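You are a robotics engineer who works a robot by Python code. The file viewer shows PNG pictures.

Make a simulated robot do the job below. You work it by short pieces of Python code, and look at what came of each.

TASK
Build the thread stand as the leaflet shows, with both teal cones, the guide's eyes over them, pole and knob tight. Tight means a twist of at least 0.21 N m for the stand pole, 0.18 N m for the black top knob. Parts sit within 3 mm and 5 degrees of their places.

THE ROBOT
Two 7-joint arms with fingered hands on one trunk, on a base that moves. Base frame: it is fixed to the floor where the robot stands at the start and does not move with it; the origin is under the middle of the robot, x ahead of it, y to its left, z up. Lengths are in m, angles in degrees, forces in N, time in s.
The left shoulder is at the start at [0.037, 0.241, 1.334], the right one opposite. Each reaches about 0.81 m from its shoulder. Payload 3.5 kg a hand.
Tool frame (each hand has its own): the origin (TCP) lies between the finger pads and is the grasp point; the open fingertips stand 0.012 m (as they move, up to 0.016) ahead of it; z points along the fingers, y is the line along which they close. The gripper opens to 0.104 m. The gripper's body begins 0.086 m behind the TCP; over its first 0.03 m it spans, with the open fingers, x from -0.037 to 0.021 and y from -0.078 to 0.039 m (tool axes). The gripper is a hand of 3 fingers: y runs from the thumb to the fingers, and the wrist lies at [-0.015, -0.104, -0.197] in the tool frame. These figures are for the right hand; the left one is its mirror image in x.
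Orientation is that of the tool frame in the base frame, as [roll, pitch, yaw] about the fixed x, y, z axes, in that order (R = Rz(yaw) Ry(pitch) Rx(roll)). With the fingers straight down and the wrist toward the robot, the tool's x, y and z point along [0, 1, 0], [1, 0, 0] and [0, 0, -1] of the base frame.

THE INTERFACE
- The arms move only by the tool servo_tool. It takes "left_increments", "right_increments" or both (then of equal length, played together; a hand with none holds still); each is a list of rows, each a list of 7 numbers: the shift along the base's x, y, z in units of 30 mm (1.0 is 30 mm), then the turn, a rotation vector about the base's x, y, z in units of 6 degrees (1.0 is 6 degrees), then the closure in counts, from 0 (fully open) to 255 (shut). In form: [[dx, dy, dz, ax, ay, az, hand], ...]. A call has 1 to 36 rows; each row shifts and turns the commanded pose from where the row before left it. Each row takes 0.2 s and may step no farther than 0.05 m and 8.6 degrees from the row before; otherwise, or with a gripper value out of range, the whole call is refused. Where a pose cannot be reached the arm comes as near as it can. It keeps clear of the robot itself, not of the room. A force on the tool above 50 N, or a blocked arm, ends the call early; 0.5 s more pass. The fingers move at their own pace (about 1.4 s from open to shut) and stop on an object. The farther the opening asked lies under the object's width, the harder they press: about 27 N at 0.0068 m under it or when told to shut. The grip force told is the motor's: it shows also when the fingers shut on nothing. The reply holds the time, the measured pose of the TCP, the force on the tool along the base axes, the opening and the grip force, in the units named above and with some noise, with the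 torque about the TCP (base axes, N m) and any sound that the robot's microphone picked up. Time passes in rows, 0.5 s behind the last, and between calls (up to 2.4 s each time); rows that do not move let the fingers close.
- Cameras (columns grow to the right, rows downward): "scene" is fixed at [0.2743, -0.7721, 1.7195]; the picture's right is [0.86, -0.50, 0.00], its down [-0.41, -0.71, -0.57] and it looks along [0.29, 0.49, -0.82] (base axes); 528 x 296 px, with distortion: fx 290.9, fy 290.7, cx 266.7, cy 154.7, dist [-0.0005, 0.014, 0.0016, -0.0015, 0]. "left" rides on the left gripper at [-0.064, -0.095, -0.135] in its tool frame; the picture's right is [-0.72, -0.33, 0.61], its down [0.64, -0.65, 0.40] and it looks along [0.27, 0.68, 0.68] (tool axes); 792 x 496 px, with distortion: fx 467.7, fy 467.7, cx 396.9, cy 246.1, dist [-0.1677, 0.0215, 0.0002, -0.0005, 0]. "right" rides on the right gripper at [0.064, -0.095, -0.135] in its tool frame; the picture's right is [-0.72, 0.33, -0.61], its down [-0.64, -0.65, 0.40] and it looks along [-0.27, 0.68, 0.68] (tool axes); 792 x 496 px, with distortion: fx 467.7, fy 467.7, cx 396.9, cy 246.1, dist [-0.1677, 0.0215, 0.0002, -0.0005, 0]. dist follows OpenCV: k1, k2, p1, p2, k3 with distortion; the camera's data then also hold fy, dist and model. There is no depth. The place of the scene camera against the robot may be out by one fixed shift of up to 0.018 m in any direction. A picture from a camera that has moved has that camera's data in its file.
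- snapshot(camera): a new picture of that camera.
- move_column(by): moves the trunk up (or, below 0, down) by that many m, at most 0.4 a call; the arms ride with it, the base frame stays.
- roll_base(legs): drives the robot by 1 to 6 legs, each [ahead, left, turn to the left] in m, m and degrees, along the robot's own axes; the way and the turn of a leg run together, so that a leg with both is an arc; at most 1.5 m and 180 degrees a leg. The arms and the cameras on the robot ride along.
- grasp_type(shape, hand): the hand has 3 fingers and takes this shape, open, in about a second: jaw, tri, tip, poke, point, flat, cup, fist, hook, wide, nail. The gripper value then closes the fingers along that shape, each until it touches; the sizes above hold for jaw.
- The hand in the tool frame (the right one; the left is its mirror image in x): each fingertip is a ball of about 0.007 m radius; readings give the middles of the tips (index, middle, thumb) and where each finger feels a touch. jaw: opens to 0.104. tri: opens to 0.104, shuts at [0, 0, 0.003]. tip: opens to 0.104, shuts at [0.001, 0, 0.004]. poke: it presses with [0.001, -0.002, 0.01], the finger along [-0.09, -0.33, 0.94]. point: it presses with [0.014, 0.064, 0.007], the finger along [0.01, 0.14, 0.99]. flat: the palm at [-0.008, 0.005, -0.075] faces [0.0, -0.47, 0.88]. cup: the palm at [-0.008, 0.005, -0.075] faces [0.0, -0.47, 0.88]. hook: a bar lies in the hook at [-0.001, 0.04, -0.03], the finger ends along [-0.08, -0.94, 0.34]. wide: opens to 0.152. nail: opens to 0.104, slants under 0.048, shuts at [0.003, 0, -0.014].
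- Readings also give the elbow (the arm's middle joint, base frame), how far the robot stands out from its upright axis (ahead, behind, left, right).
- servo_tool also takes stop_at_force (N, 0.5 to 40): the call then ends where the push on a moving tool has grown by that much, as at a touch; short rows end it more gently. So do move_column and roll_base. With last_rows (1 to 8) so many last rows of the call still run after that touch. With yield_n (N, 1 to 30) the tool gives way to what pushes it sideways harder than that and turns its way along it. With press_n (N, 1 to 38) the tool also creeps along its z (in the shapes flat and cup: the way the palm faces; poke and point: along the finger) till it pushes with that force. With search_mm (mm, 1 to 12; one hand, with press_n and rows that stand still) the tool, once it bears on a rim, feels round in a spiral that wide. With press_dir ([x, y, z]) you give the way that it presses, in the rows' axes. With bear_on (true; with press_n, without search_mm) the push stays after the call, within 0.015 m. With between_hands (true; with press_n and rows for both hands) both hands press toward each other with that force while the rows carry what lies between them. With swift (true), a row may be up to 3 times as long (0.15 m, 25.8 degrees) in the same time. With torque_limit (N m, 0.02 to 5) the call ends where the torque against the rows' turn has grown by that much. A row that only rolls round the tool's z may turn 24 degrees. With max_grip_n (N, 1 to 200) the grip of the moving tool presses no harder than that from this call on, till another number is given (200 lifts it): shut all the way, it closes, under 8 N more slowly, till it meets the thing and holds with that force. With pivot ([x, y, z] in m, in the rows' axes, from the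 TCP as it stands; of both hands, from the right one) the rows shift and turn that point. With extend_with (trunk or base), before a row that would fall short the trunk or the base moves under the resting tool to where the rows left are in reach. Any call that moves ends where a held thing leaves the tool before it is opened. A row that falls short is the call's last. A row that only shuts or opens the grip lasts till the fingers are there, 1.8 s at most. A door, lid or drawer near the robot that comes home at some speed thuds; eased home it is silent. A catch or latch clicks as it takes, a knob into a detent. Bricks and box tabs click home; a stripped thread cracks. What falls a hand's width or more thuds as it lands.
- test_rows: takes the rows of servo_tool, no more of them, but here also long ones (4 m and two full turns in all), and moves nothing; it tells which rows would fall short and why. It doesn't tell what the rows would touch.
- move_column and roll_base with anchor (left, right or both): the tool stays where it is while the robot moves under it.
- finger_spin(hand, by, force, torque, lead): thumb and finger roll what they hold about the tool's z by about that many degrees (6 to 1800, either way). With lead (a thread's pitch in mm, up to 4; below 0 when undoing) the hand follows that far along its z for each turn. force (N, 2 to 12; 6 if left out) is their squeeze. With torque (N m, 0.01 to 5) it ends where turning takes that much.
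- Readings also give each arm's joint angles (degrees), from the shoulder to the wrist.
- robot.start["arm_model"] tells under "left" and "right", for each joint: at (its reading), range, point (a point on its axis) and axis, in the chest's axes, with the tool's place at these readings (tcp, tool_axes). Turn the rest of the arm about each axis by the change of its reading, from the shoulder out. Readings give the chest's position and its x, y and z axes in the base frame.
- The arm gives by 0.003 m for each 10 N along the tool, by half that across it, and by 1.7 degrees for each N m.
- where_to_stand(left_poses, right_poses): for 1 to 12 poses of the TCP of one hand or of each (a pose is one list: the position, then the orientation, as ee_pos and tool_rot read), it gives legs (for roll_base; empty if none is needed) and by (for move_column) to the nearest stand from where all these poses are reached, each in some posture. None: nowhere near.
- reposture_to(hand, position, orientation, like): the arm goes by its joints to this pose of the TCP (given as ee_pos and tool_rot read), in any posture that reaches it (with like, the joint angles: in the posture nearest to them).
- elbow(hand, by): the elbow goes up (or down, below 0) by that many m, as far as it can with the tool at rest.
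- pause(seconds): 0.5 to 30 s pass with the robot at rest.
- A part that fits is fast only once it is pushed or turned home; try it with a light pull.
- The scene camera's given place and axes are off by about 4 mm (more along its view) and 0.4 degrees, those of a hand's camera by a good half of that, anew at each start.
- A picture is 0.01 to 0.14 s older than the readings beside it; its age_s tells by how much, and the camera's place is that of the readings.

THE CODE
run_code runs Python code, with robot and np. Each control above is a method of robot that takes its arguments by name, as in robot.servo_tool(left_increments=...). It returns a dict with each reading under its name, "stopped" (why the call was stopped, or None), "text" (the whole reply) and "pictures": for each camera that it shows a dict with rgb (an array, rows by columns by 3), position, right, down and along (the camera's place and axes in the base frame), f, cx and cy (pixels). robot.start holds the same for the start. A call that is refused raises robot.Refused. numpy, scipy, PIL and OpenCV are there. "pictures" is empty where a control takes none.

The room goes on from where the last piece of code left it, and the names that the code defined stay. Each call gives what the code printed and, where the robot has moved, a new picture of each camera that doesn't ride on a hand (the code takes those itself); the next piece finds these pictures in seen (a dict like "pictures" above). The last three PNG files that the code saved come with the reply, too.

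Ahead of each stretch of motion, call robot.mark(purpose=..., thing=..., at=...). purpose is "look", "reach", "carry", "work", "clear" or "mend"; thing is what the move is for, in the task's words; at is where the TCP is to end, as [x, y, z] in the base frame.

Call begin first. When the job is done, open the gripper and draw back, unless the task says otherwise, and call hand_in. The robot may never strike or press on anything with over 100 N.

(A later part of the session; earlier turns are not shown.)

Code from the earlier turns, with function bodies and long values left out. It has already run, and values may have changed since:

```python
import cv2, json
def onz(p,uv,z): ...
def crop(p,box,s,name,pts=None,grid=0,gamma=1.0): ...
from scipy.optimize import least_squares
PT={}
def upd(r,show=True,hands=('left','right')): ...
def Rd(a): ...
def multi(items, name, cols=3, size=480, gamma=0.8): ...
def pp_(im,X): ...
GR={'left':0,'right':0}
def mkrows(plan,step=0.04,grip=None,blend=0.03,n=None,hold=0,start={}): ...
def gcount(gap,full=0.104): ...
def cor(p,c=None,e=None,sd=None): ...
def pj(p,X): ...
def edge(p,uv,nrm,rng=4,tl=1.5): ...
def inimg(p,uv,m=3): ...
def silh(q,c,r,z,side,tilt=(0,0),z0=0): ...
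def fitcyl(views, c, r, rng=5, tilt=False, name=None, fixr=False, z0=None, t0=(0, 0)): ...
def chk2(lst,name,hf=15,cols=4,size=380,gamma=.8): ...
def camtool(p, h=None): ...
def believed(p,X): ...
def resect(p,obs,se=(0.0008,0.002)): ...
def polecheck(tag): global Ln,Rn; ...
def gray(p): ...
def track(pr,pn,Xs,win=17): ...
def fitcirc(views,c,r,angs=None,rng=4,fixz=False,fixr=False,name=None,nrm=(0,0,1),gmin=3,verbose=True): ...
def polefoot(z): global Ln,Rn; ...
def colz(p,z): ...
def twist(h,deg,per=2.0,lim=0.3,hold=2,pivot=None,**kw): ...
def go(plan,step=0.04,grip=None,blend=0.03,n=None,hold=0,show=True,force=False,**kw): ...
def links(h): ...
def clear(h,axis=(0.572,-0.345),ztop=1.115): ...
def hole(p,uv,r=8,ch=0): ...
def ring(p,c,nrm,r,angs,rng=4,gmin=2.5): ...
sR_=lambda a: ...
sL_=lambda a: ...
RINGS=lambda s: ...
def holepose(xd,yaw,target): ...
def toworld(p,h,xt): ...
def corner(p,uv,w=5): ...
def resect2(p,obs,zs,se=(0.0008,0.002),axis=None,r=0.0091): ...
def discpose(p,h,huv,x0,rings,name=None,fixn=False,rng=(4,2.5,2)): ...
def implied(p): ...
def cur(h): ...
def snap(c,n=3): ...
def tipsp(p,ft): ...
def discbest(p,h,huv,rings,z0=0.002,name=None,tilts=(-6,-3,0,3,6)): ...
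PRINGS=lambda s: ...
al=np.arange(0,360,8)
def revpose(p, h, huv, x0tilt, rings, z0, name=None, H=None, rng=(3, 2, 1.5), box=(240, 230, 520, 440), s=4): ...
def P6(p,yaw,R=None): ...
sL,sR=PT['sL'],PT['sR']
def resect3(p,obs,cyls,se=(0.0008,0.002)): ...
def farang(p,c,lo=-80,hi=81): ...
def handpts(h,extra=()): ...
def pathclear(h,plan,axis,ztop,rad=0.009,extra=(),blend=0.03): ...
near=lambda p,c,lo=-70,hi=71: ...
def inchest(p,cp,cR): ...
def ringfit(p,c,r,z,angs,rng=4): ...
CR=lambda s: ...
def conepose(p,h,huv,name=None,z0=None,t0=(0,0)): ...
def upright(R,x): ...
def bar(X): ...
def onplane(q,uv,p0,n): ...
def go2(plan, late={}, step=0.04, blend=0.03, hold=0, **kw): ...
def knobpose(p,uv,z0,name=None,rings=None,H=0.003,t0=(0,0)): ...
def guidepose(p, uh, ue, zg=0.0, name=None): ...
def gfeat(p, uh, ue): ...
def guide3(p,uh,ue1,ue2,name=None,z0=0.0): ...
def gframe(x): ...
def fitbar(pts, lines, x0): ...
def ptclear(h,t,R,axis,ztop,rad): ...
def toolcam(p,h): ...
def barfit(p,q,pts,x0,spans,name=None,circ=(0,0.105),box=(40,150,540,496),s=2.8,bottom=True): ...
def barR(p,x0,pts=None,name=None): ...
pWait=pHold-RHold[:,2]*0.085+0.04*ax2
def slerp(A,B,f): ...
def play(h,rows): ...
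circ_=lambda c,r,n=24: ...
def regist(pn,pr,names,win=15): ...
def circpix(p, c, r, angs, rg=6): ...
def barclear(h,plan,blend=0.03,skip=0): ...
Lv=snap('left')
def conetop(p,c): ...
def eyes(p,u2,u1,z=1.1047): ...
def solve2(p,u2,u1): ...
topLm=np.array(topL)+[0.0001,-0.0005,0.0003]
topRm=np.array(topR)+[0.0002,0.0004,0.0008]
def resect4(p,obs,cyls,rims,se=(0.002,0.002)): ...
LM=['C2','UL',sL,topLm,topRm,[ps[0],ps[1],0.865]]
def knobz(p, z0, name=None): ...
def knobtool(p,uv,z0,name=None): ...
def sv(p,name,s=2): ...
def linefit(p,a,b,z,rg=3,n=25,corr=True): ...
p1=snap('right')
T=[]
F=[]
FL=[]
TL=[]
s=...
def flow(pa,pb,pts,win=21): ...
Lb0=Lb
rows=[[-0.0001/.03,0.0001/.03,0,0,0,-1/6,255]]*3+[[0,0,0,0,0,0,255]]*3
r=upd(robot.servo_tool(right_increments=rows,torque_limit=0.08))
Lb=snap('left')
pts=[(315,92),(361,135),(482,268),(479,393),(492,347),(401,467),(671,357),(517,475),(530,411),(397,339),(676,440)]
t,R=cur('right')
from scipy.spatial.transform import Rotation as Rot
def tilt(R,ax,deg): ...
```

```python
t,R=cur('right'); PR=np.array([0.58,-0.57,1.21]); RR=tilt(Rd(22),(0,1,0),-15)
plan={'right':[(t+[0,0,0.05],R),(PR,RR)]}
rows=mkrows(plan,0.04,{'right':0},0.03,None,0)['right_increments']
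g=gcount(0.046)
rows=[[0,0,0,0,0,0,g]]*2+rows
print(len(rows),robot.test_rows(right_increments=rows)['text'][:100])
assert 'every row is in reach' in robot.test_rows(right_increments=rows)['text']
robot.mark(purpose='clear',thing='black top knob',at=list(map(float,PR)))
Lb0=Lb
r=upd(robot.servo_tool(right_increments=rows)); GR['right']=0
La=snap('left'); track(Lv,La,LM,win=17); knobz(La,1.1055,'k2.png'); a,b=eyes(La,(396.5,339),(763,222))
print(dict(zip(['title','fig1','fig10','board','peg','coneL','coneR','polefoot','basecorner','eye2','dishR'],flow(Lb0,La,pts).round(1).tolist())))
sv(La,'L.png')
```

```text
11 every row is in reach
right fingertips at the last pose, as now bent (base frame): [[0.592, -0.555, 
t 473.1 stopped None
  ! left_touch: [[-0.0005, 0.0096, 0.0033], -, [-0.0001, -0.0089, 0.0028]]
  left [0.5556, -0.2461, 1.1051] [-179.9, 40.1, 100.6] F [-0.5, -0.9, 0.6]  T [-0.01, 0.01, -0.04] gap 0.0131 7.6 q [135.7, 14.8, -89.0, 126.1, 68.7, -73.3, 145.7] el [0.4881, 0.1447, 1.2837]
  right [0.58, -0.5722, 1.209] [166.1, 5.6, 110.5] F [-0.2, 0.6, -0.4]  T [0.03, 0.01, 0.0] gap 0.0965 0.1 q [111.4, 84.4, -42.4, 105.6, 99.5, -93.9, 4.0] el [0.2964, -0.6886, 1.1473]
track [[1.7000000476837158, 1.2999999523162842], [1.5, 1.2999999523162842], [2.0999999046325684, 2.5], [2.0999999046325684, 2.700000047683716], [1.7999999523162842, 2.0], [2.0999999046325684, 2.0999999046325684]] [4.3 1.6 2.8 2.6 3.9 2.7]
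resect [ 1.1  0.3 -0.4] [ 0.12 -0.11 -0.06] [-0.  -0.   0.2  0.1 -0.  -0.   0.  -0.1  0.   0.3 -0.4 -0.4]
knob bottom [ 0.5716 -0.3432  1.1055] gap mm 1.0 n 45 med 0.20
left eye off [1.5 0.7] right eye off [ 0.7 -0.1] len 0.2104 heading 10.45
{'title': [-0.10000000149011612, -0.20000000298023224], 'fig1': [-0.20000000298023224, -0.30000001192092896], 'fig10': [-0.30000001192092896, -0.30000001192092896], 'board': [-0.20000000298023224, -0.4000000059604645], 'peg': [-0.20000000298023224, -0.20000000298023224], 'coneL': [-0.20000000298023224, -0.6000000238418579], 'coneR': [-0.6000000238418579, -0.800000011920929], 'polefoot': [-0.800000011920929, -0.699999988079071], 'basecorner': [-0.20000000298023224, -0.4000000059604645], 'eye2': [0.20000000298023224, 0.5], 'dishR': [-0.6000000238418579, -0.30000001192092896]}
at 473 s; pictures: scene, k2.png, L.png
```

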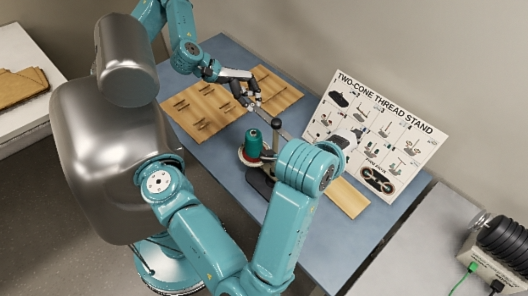

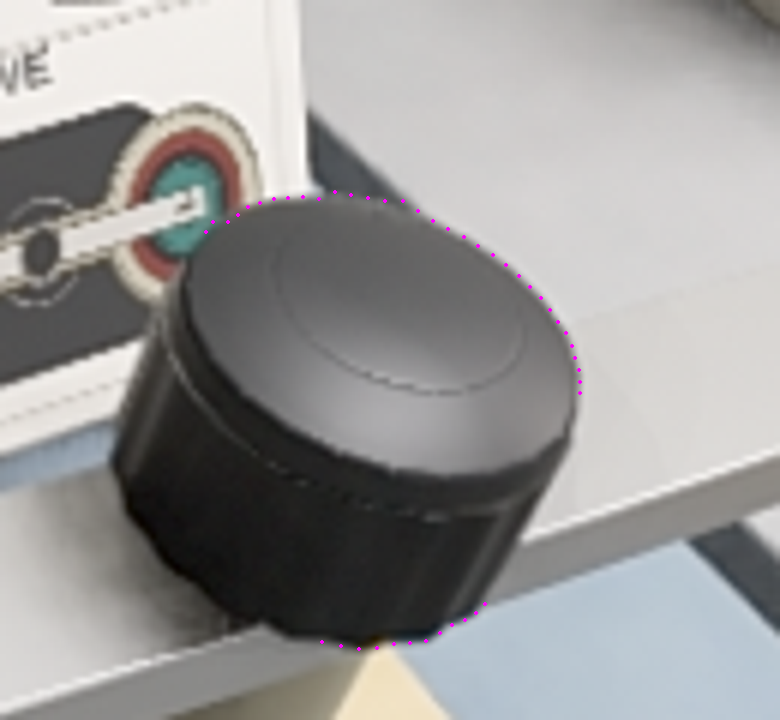

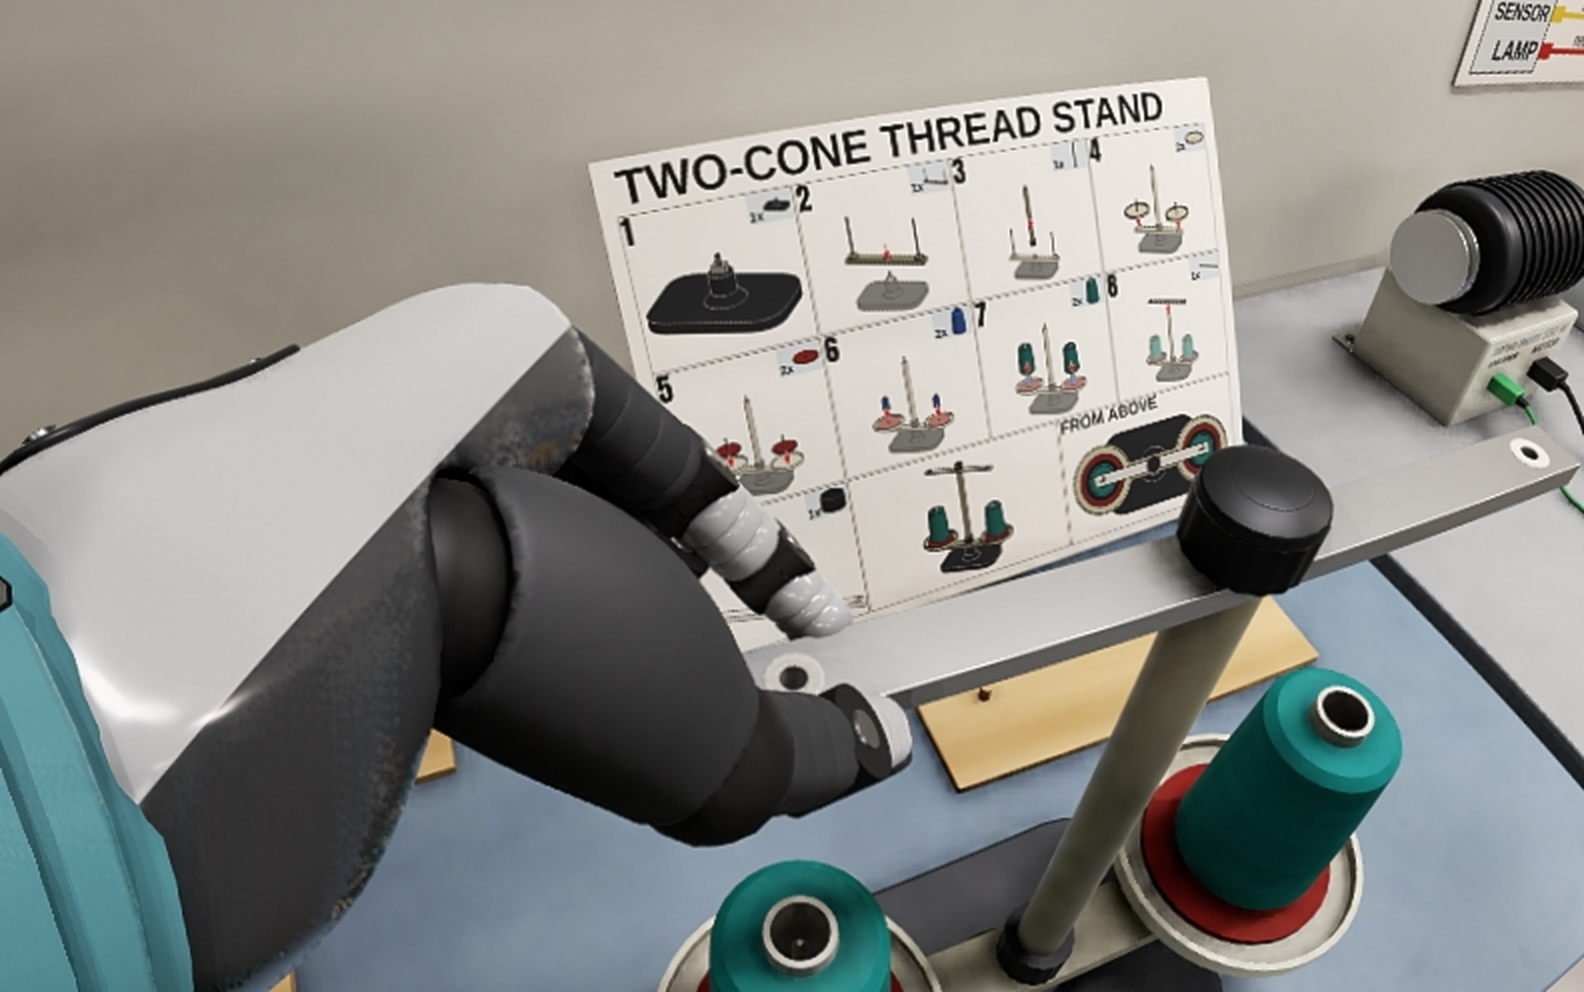

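```python
t,R=cur('left'); ok=None
for P in [(0.535,-0.11,1.19),(0.54,-0.13,1.18),tuple(pWait)]:
    plan={'left':[(t-0.04*R[:,2],R),(np.array(P),R)]}
    rows=mkrows(plan,0.04,{'left':0},0.03,None,0)['left_increments']
    g=gcount(0.036); rows[0][6]=g
    rows=[[0,0,0,0,0,0,g]]*2+rows
    tx=robot.test_rows(left_increments=rows)['text']; print(P,len(rows),tx[:200])
    if 'every row is in reach' in tx: ok=P; break
assert ok
robot.mark(purpose='clear',thing='thread guide',at=list(map(float,ok)))
r=upd(robot.servo_tool(left_increments=rows)); GR['left']=0
Lf=snap('left'); sv(Lf,'L.png'); Rf=snap('right'); sv(Rf,'R.png')
```

```text
(0.535, -0.11, 1.19) 8 every row is in reach
left fingertips at the last pose, as now bent (base frame): [[0.551, -0.11, 1.189], [0.527, -0.066, 1.23], [0.524, -0.114, 1.188]]
t 478.6 stopped None
  left [0.5376, -0.1095, 1.191] [180.0, 40.1, 100.5] F [0.4, -0.2, -0.1]  T [0.02, 0.02, -0.02] gap 0.1 0.1 q [141.2, 44.4, -76.5, 132.7, 91.4, -75.5, 121.9] el [0.412, 0.2815, 1.2706]
  right [0.5801, -0.5717, 1.2089] [166.3, 5.5, 110.3] F [-0.2, -0.1, -0.4]  T [0.02, -0.01, -0.03] gap 0.0965 0.0 q [111.5, 84.3, -42.4, 105.8, 99.3, -94.0, 4.3] el [0.2991, -0.6883, 1.1456]
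at 480 s; pictures: scene, L.png, R.png
```

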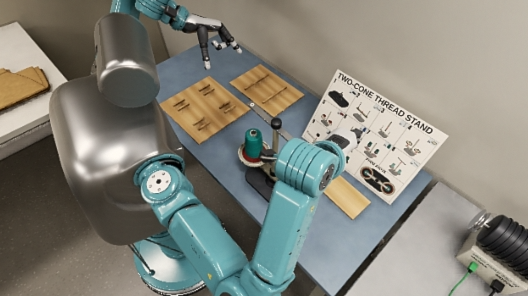

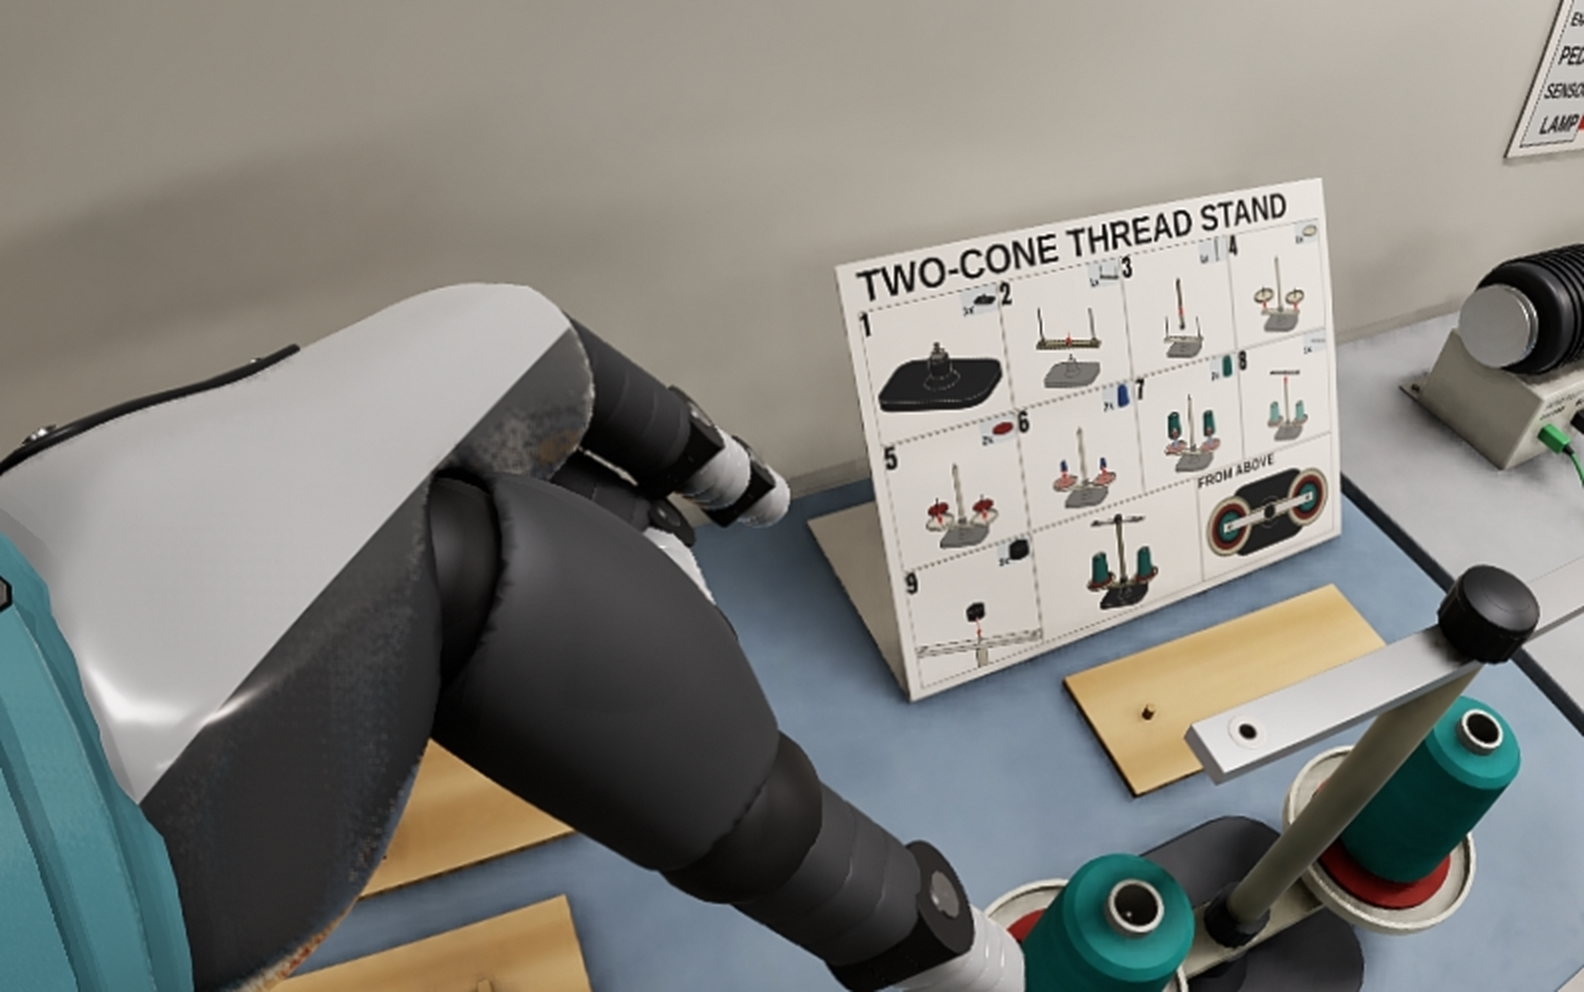

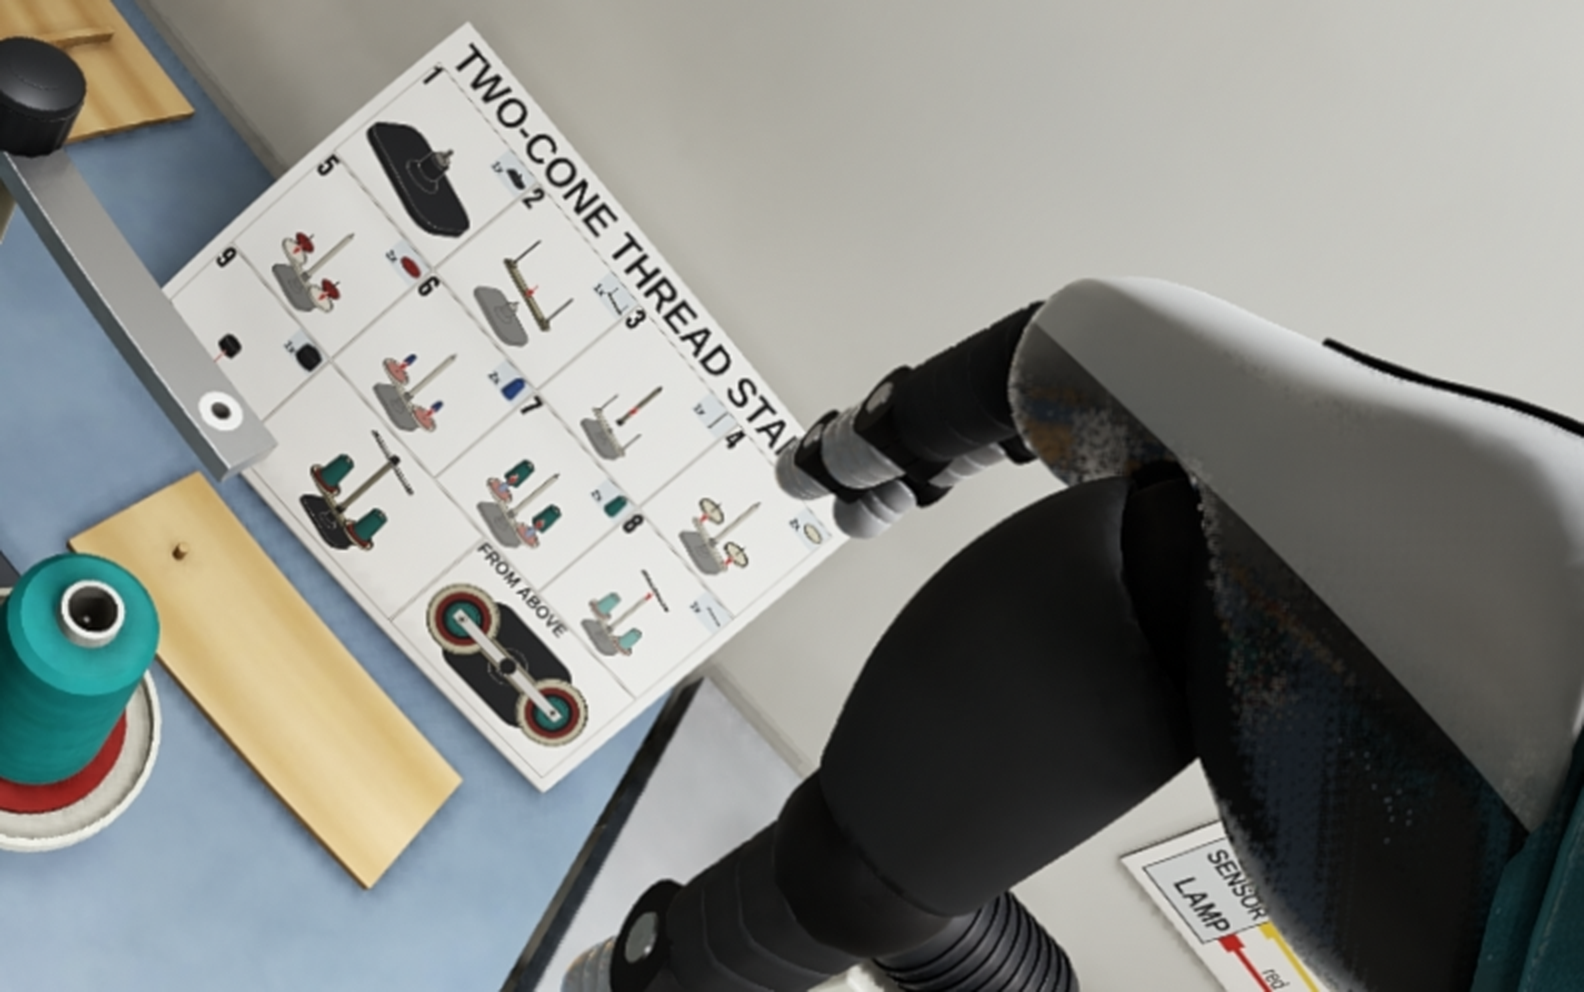

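```python
for nm,p,ue,uc in [('left',Lf,(624,365.5),(568,453)),('right',Rf,(110.5,205.5),(46.5,303))]:
    e=fitcirc([(p,al)],onz(cor(p),ue,1.1047),0.0027,rng=2.5,fixz=True,verbose=False)[:3]
    c=onz(cor(p),uc,0.976); print(nm,'eye',e,'cone',c,'off mm',np.round((e-c)[:2]*1000,1))
print('guide heading L',[round(linefit(Lf,a,b,z,corr=False)[0],2) for a,b,z in [((605,360),(712,315),1.1045),((620,388),(715,344),1.0965)]])
print('guide heading R',[round(linefit(Rf,a,b,z,corr=False)[0],2) for a,b,z in [((36,80),(78,140),1.1045),((14,110),(75,195),1.0965)]])
crop(Lf,(500,260,792,496),4,'k1.png',gamma=.8); crop(Rf,(0,0,200,200),4,'k2.png',gamma=.7)
```

```text
left eye [ 0.5531 -0.2395  1.1047] cone [ 0.5507 -0.2407  0.976 ] off mm [2.4 1.2]
right eye [ 0.589  -0.4464  1.1047] cone [ 0.5926 -0.4462  0.976 ] off mm [-3.6 -0.2]
guide heading L [np.float64(9.98), np.float64(12.15)]
guide heading R [np.float64(9.61), np.float64(9.54)]
at 480 s; pictures: k1.png, k2.png
```

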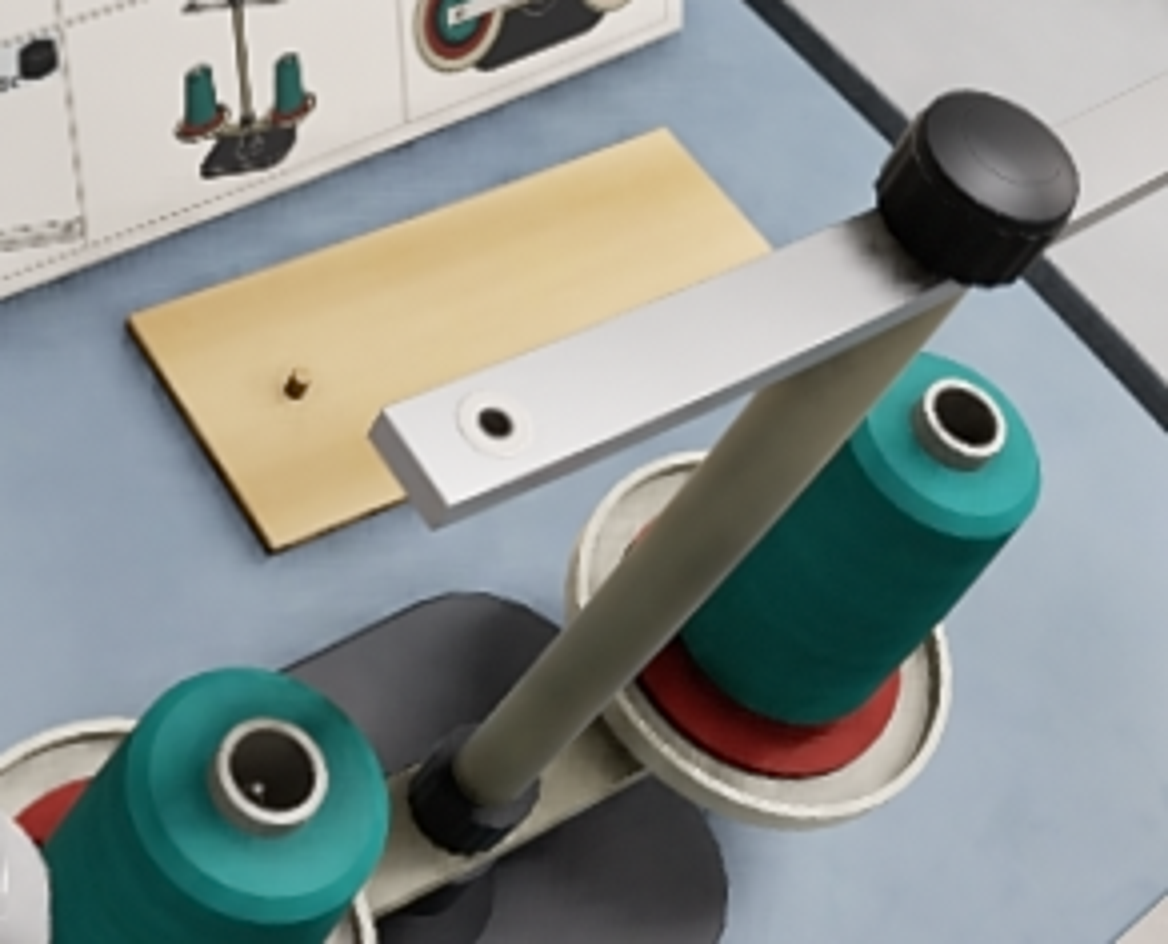

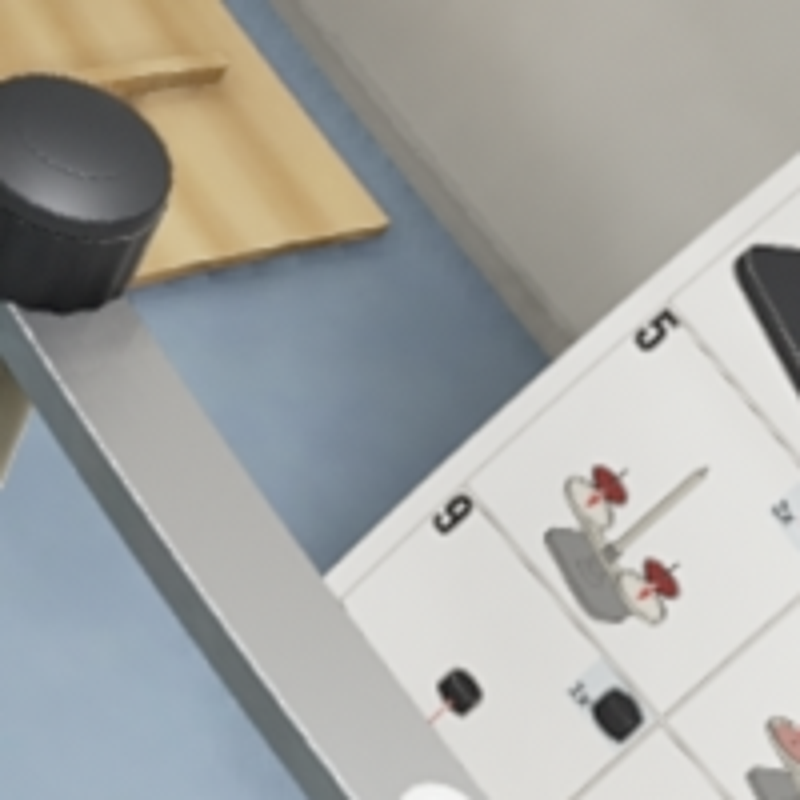

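```python
def cc(p,uv,z,r,rng=2.5,fixr=False):
    x=fitcirc([(p,al)],onz(cor(p),uv,z),r,rng=rng,fixz=True,fixr=fixr,verbose=False); return x,pp_(p,x[None,:3]).ravel()
res={}
for nm,p,items in [('La',La,{'cL':((400.5,466.5),0.976),'cR':((672,355),0.976),'eL':((397,339),1.1047),'eR':((765,226),1.1047)}),
                   ('Lf',Lf,{'cL':((567.5,453),0.976),'cR':((740.5,364.5),0.976),'eL':((623.5,365.5),1.1047)}),
                   ('Rf',Rf,{'cR':((46.5,303),0.976),'eR':((110.5,205.5),1.1047)})]:
    it=[]
    for k,(uv,z) in items.items():
        x,u=cc(p,uv,z,0.0075 if k[0]=='c' else 0.0027); res[nm,k]=(x,u); print(nm,k,x.round(4),u.round(1))
        a=np.radians(np.arange(0,360,20)); ring=pp_(p,x[:3]+x[3]*np.c_[np.cos(a),np.sin(a),0*a]); it.append((p,u,24,np.vstack([ring,u])))
    multi(it,nm+'.png',4,350)
```

```text
La cL [ 0.5521 -0.2405  0.976   0.0089] [399.7 465.1]
La cR [ 0.5918 -0.447   0.976   0.0087] [672.3 355. ]
La eL [ 0.5537 -0.2396  1.1047  0.0027] [396.4 338.4]
La eR [ 0.5878 -0.4456  1.1047  0.0024] [764.4 226.1]
Lf cL [ 0.5516 -0.2407  0.976   0.0088] [567.7 452. ]
Lf cR [ 0.592  -0.4478  0.976   0.0085] [740.9 363.7]
Lf eL [ 0.5531 -0.2395  1.1047  0.0025] [623.4 365.3]
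Rf cR [ 0.592  -0.4469  0.976   0.0087] [ 46.1 304.1]
Rf eR [ 0.589  -0.4464  1.1047  0.0025] [109.9 204.9]
at 480 s; pictures: La.png, Lf.png, Rf.png
```

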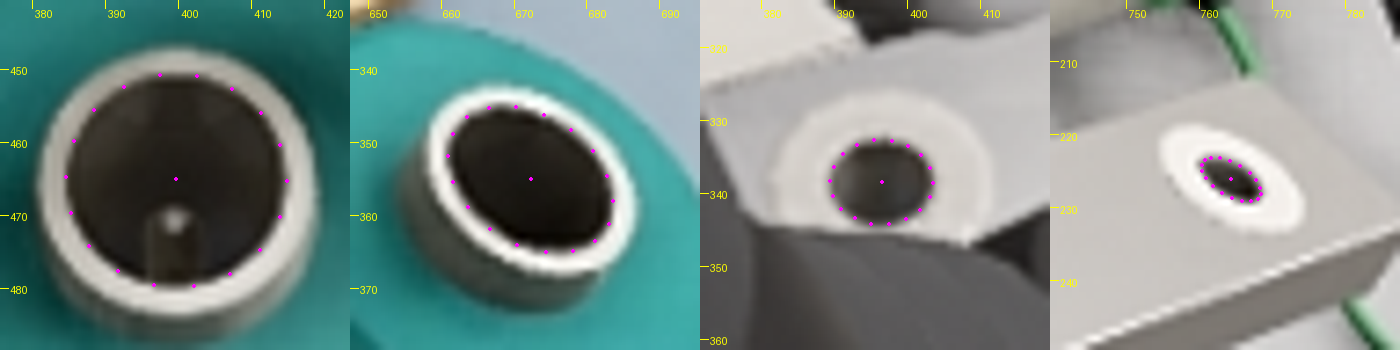

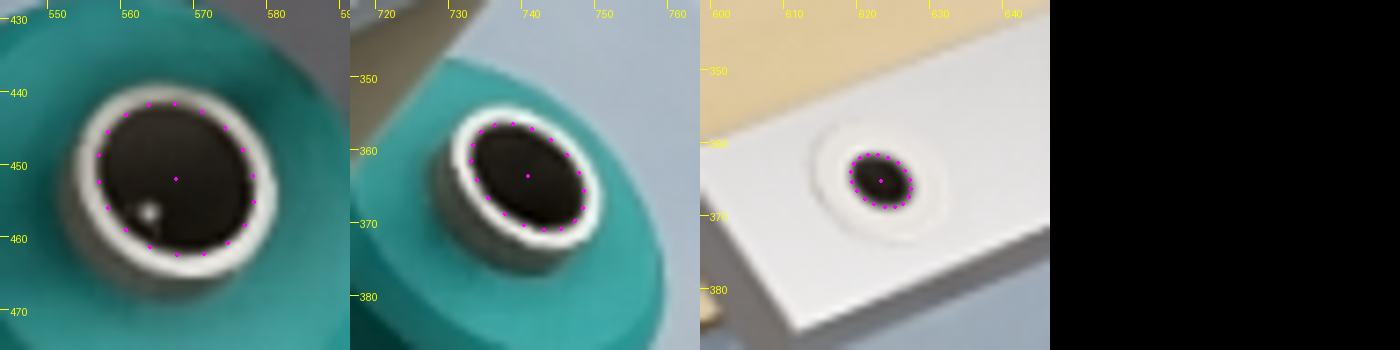

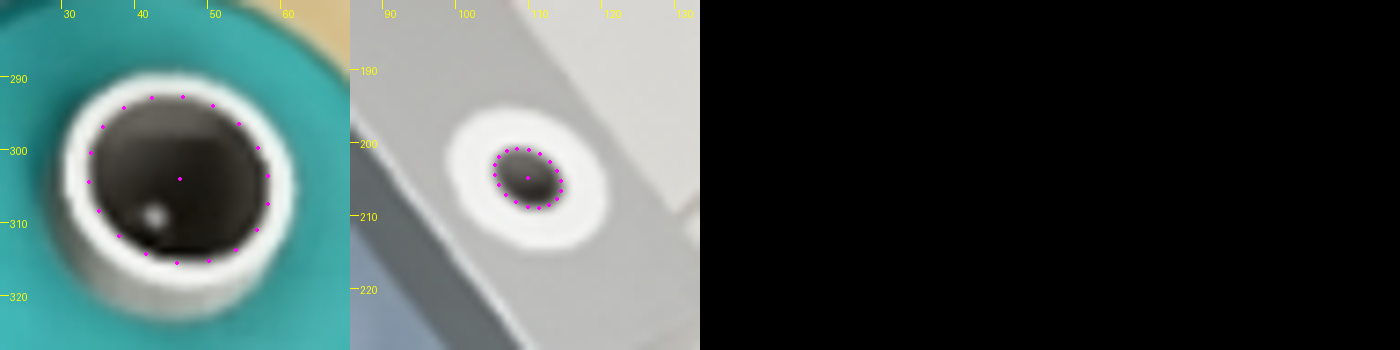

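```python
def blob(p,uv,w=3):
    g=gray(p).astype(float); u,v=np.round(uv).astype(int); s=g[v-w:v+w+1,u-w:u+w+1]; s=np.clip(s-(s.max()+np.median(s))/2,0,None); yy,xx=np.mgrid[-w:w+1,-w:w+1]
    return np.array([u+(s*xx).sum()/s.sum(),v+(s*yy).sum()/s.sum()])
PI={'La':La,'Lf':Lf,'Rf':Rf}
obs=[(n,k,u) for (n,k),(x,u) in res.items()]
obs+=[('La','tL',blob(La,(399.5,470.5))),('Lf','tL',blob(Lf,(564,456.5))),('Rf','tR',blob(Rf,(42.7,309.3)))]
def corner(p,uv):
    c=cv2.cornerSubPix(gray(p),np.array([[uv]],np.float32),(3,3),(-1,-1),(3,30,.01)); return c.ravel()
fx=[('La','UL',(294.5,81)),('La','UR',(603.5,38.5)),('Lf','UL',(417,133)),('Lf','UR',(660.5,89)),('Rf','UL',(235,11)),('Lf','LL',(456,350))]
obs+=[(n,k,corner(PI[n],uv)) for n,k,uv in fx[:5]]
names=['cL','cR','eL','eR','tL','tR','UL','UR']; X0=np.array([topLm,topRm,[.5535,-.2397,1.1045],[.5888,-.4462,1.1045],sL,sR,PT['UL'],PT['UR']]); pn=list(PI)
def rs(y):
    X=dict(zip(names,y[:24].reshape(-1,3))); E=dict(zip(pn,y[24:].reshape(-1,6)))
    r_=[(pj(cor(PI[n],e=E[n]),X[k])-u)/(0.6 if k[0]=='U' else 0.3) for n,k,u in obs]
    r_+=[np.r_[e[:3]/0.001,e[3:]/0.002] for e in E.values()]
    r_+=[(X['UL']-PT['UL'])/0.0006,(X['UR']-PT['UR'])/0.0006,[(X['cL'][2]-.976)/.0004,(X['cR'][2]-.976)/.0004,(X['tL'][2]-.9663)/.0006,(X['tR'][2]-X['tL'][2])/.0001,(X['eL'][2]-X['eR'][2])/.0002,(X['eL'][2]-1.1045)/.0006,
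        (np.linalg.norm(X['eL']-X['eR'])-.21)/.0002,(np.linalg.norm(X['tL']-X['tR'])-.21)/.0002]]
    return np.concatenate(r_)
s=least_squares(rs,np.r_[X0.ravel(),np.zeros(18)],x_scale=.001); X=dict(zip(names,s.x[:24].reshape(-1,3)))
print('rms',np.sqrt(np.mean(s.fun**2)).round(2),'max',np.abs(s.fun).max().round(1))
for k in names[:6]: print(k,X[k])
hd=lambda a,b: np.degrees(np.arctan2(-(a-b)[0],(a-b)[1]))
for q in 'ct': print(q,'left',((X['eL']-X[q+'L'])[:2]*1000).round(1),'right',((X['eR']-X[q+'R'])[:2]*1000).round(1),'centre',(((X['eL']+X['eR']-X[q+'L']-X[q+'R'])/2)[:2]*1000).round(1),'heading diff %.2f'%(hd(X['eL'],X['eR'])-hd(X[q+'L'],X[q+'R'])))
```

```text
rms 0.35 max 1.1
cL [ 0.5515 -0.2413  0.976 ]
cR [ 0.5914 -0.4479  0.9764]
eL [ 0.5532 -0.2401  1.1047]
eR [ 0.5882 -0.4472  1.1047]
tL [ 0.5516 -0.2412  0.966 ]
tR [ 0.5918 -0.4474  0.966 ]
c left [1.7 1.2] right [-3.2  0.7] centre [-0.8  1. ] heading diff -1.33
t left [1.6 1.1] right [-3.6  0.2] centre [-1.   0.7] heading diff -1.44
at 480 s; pictures: none, as the robot has not moved
```

Request:
hand_in()

```text
Handed in.
```

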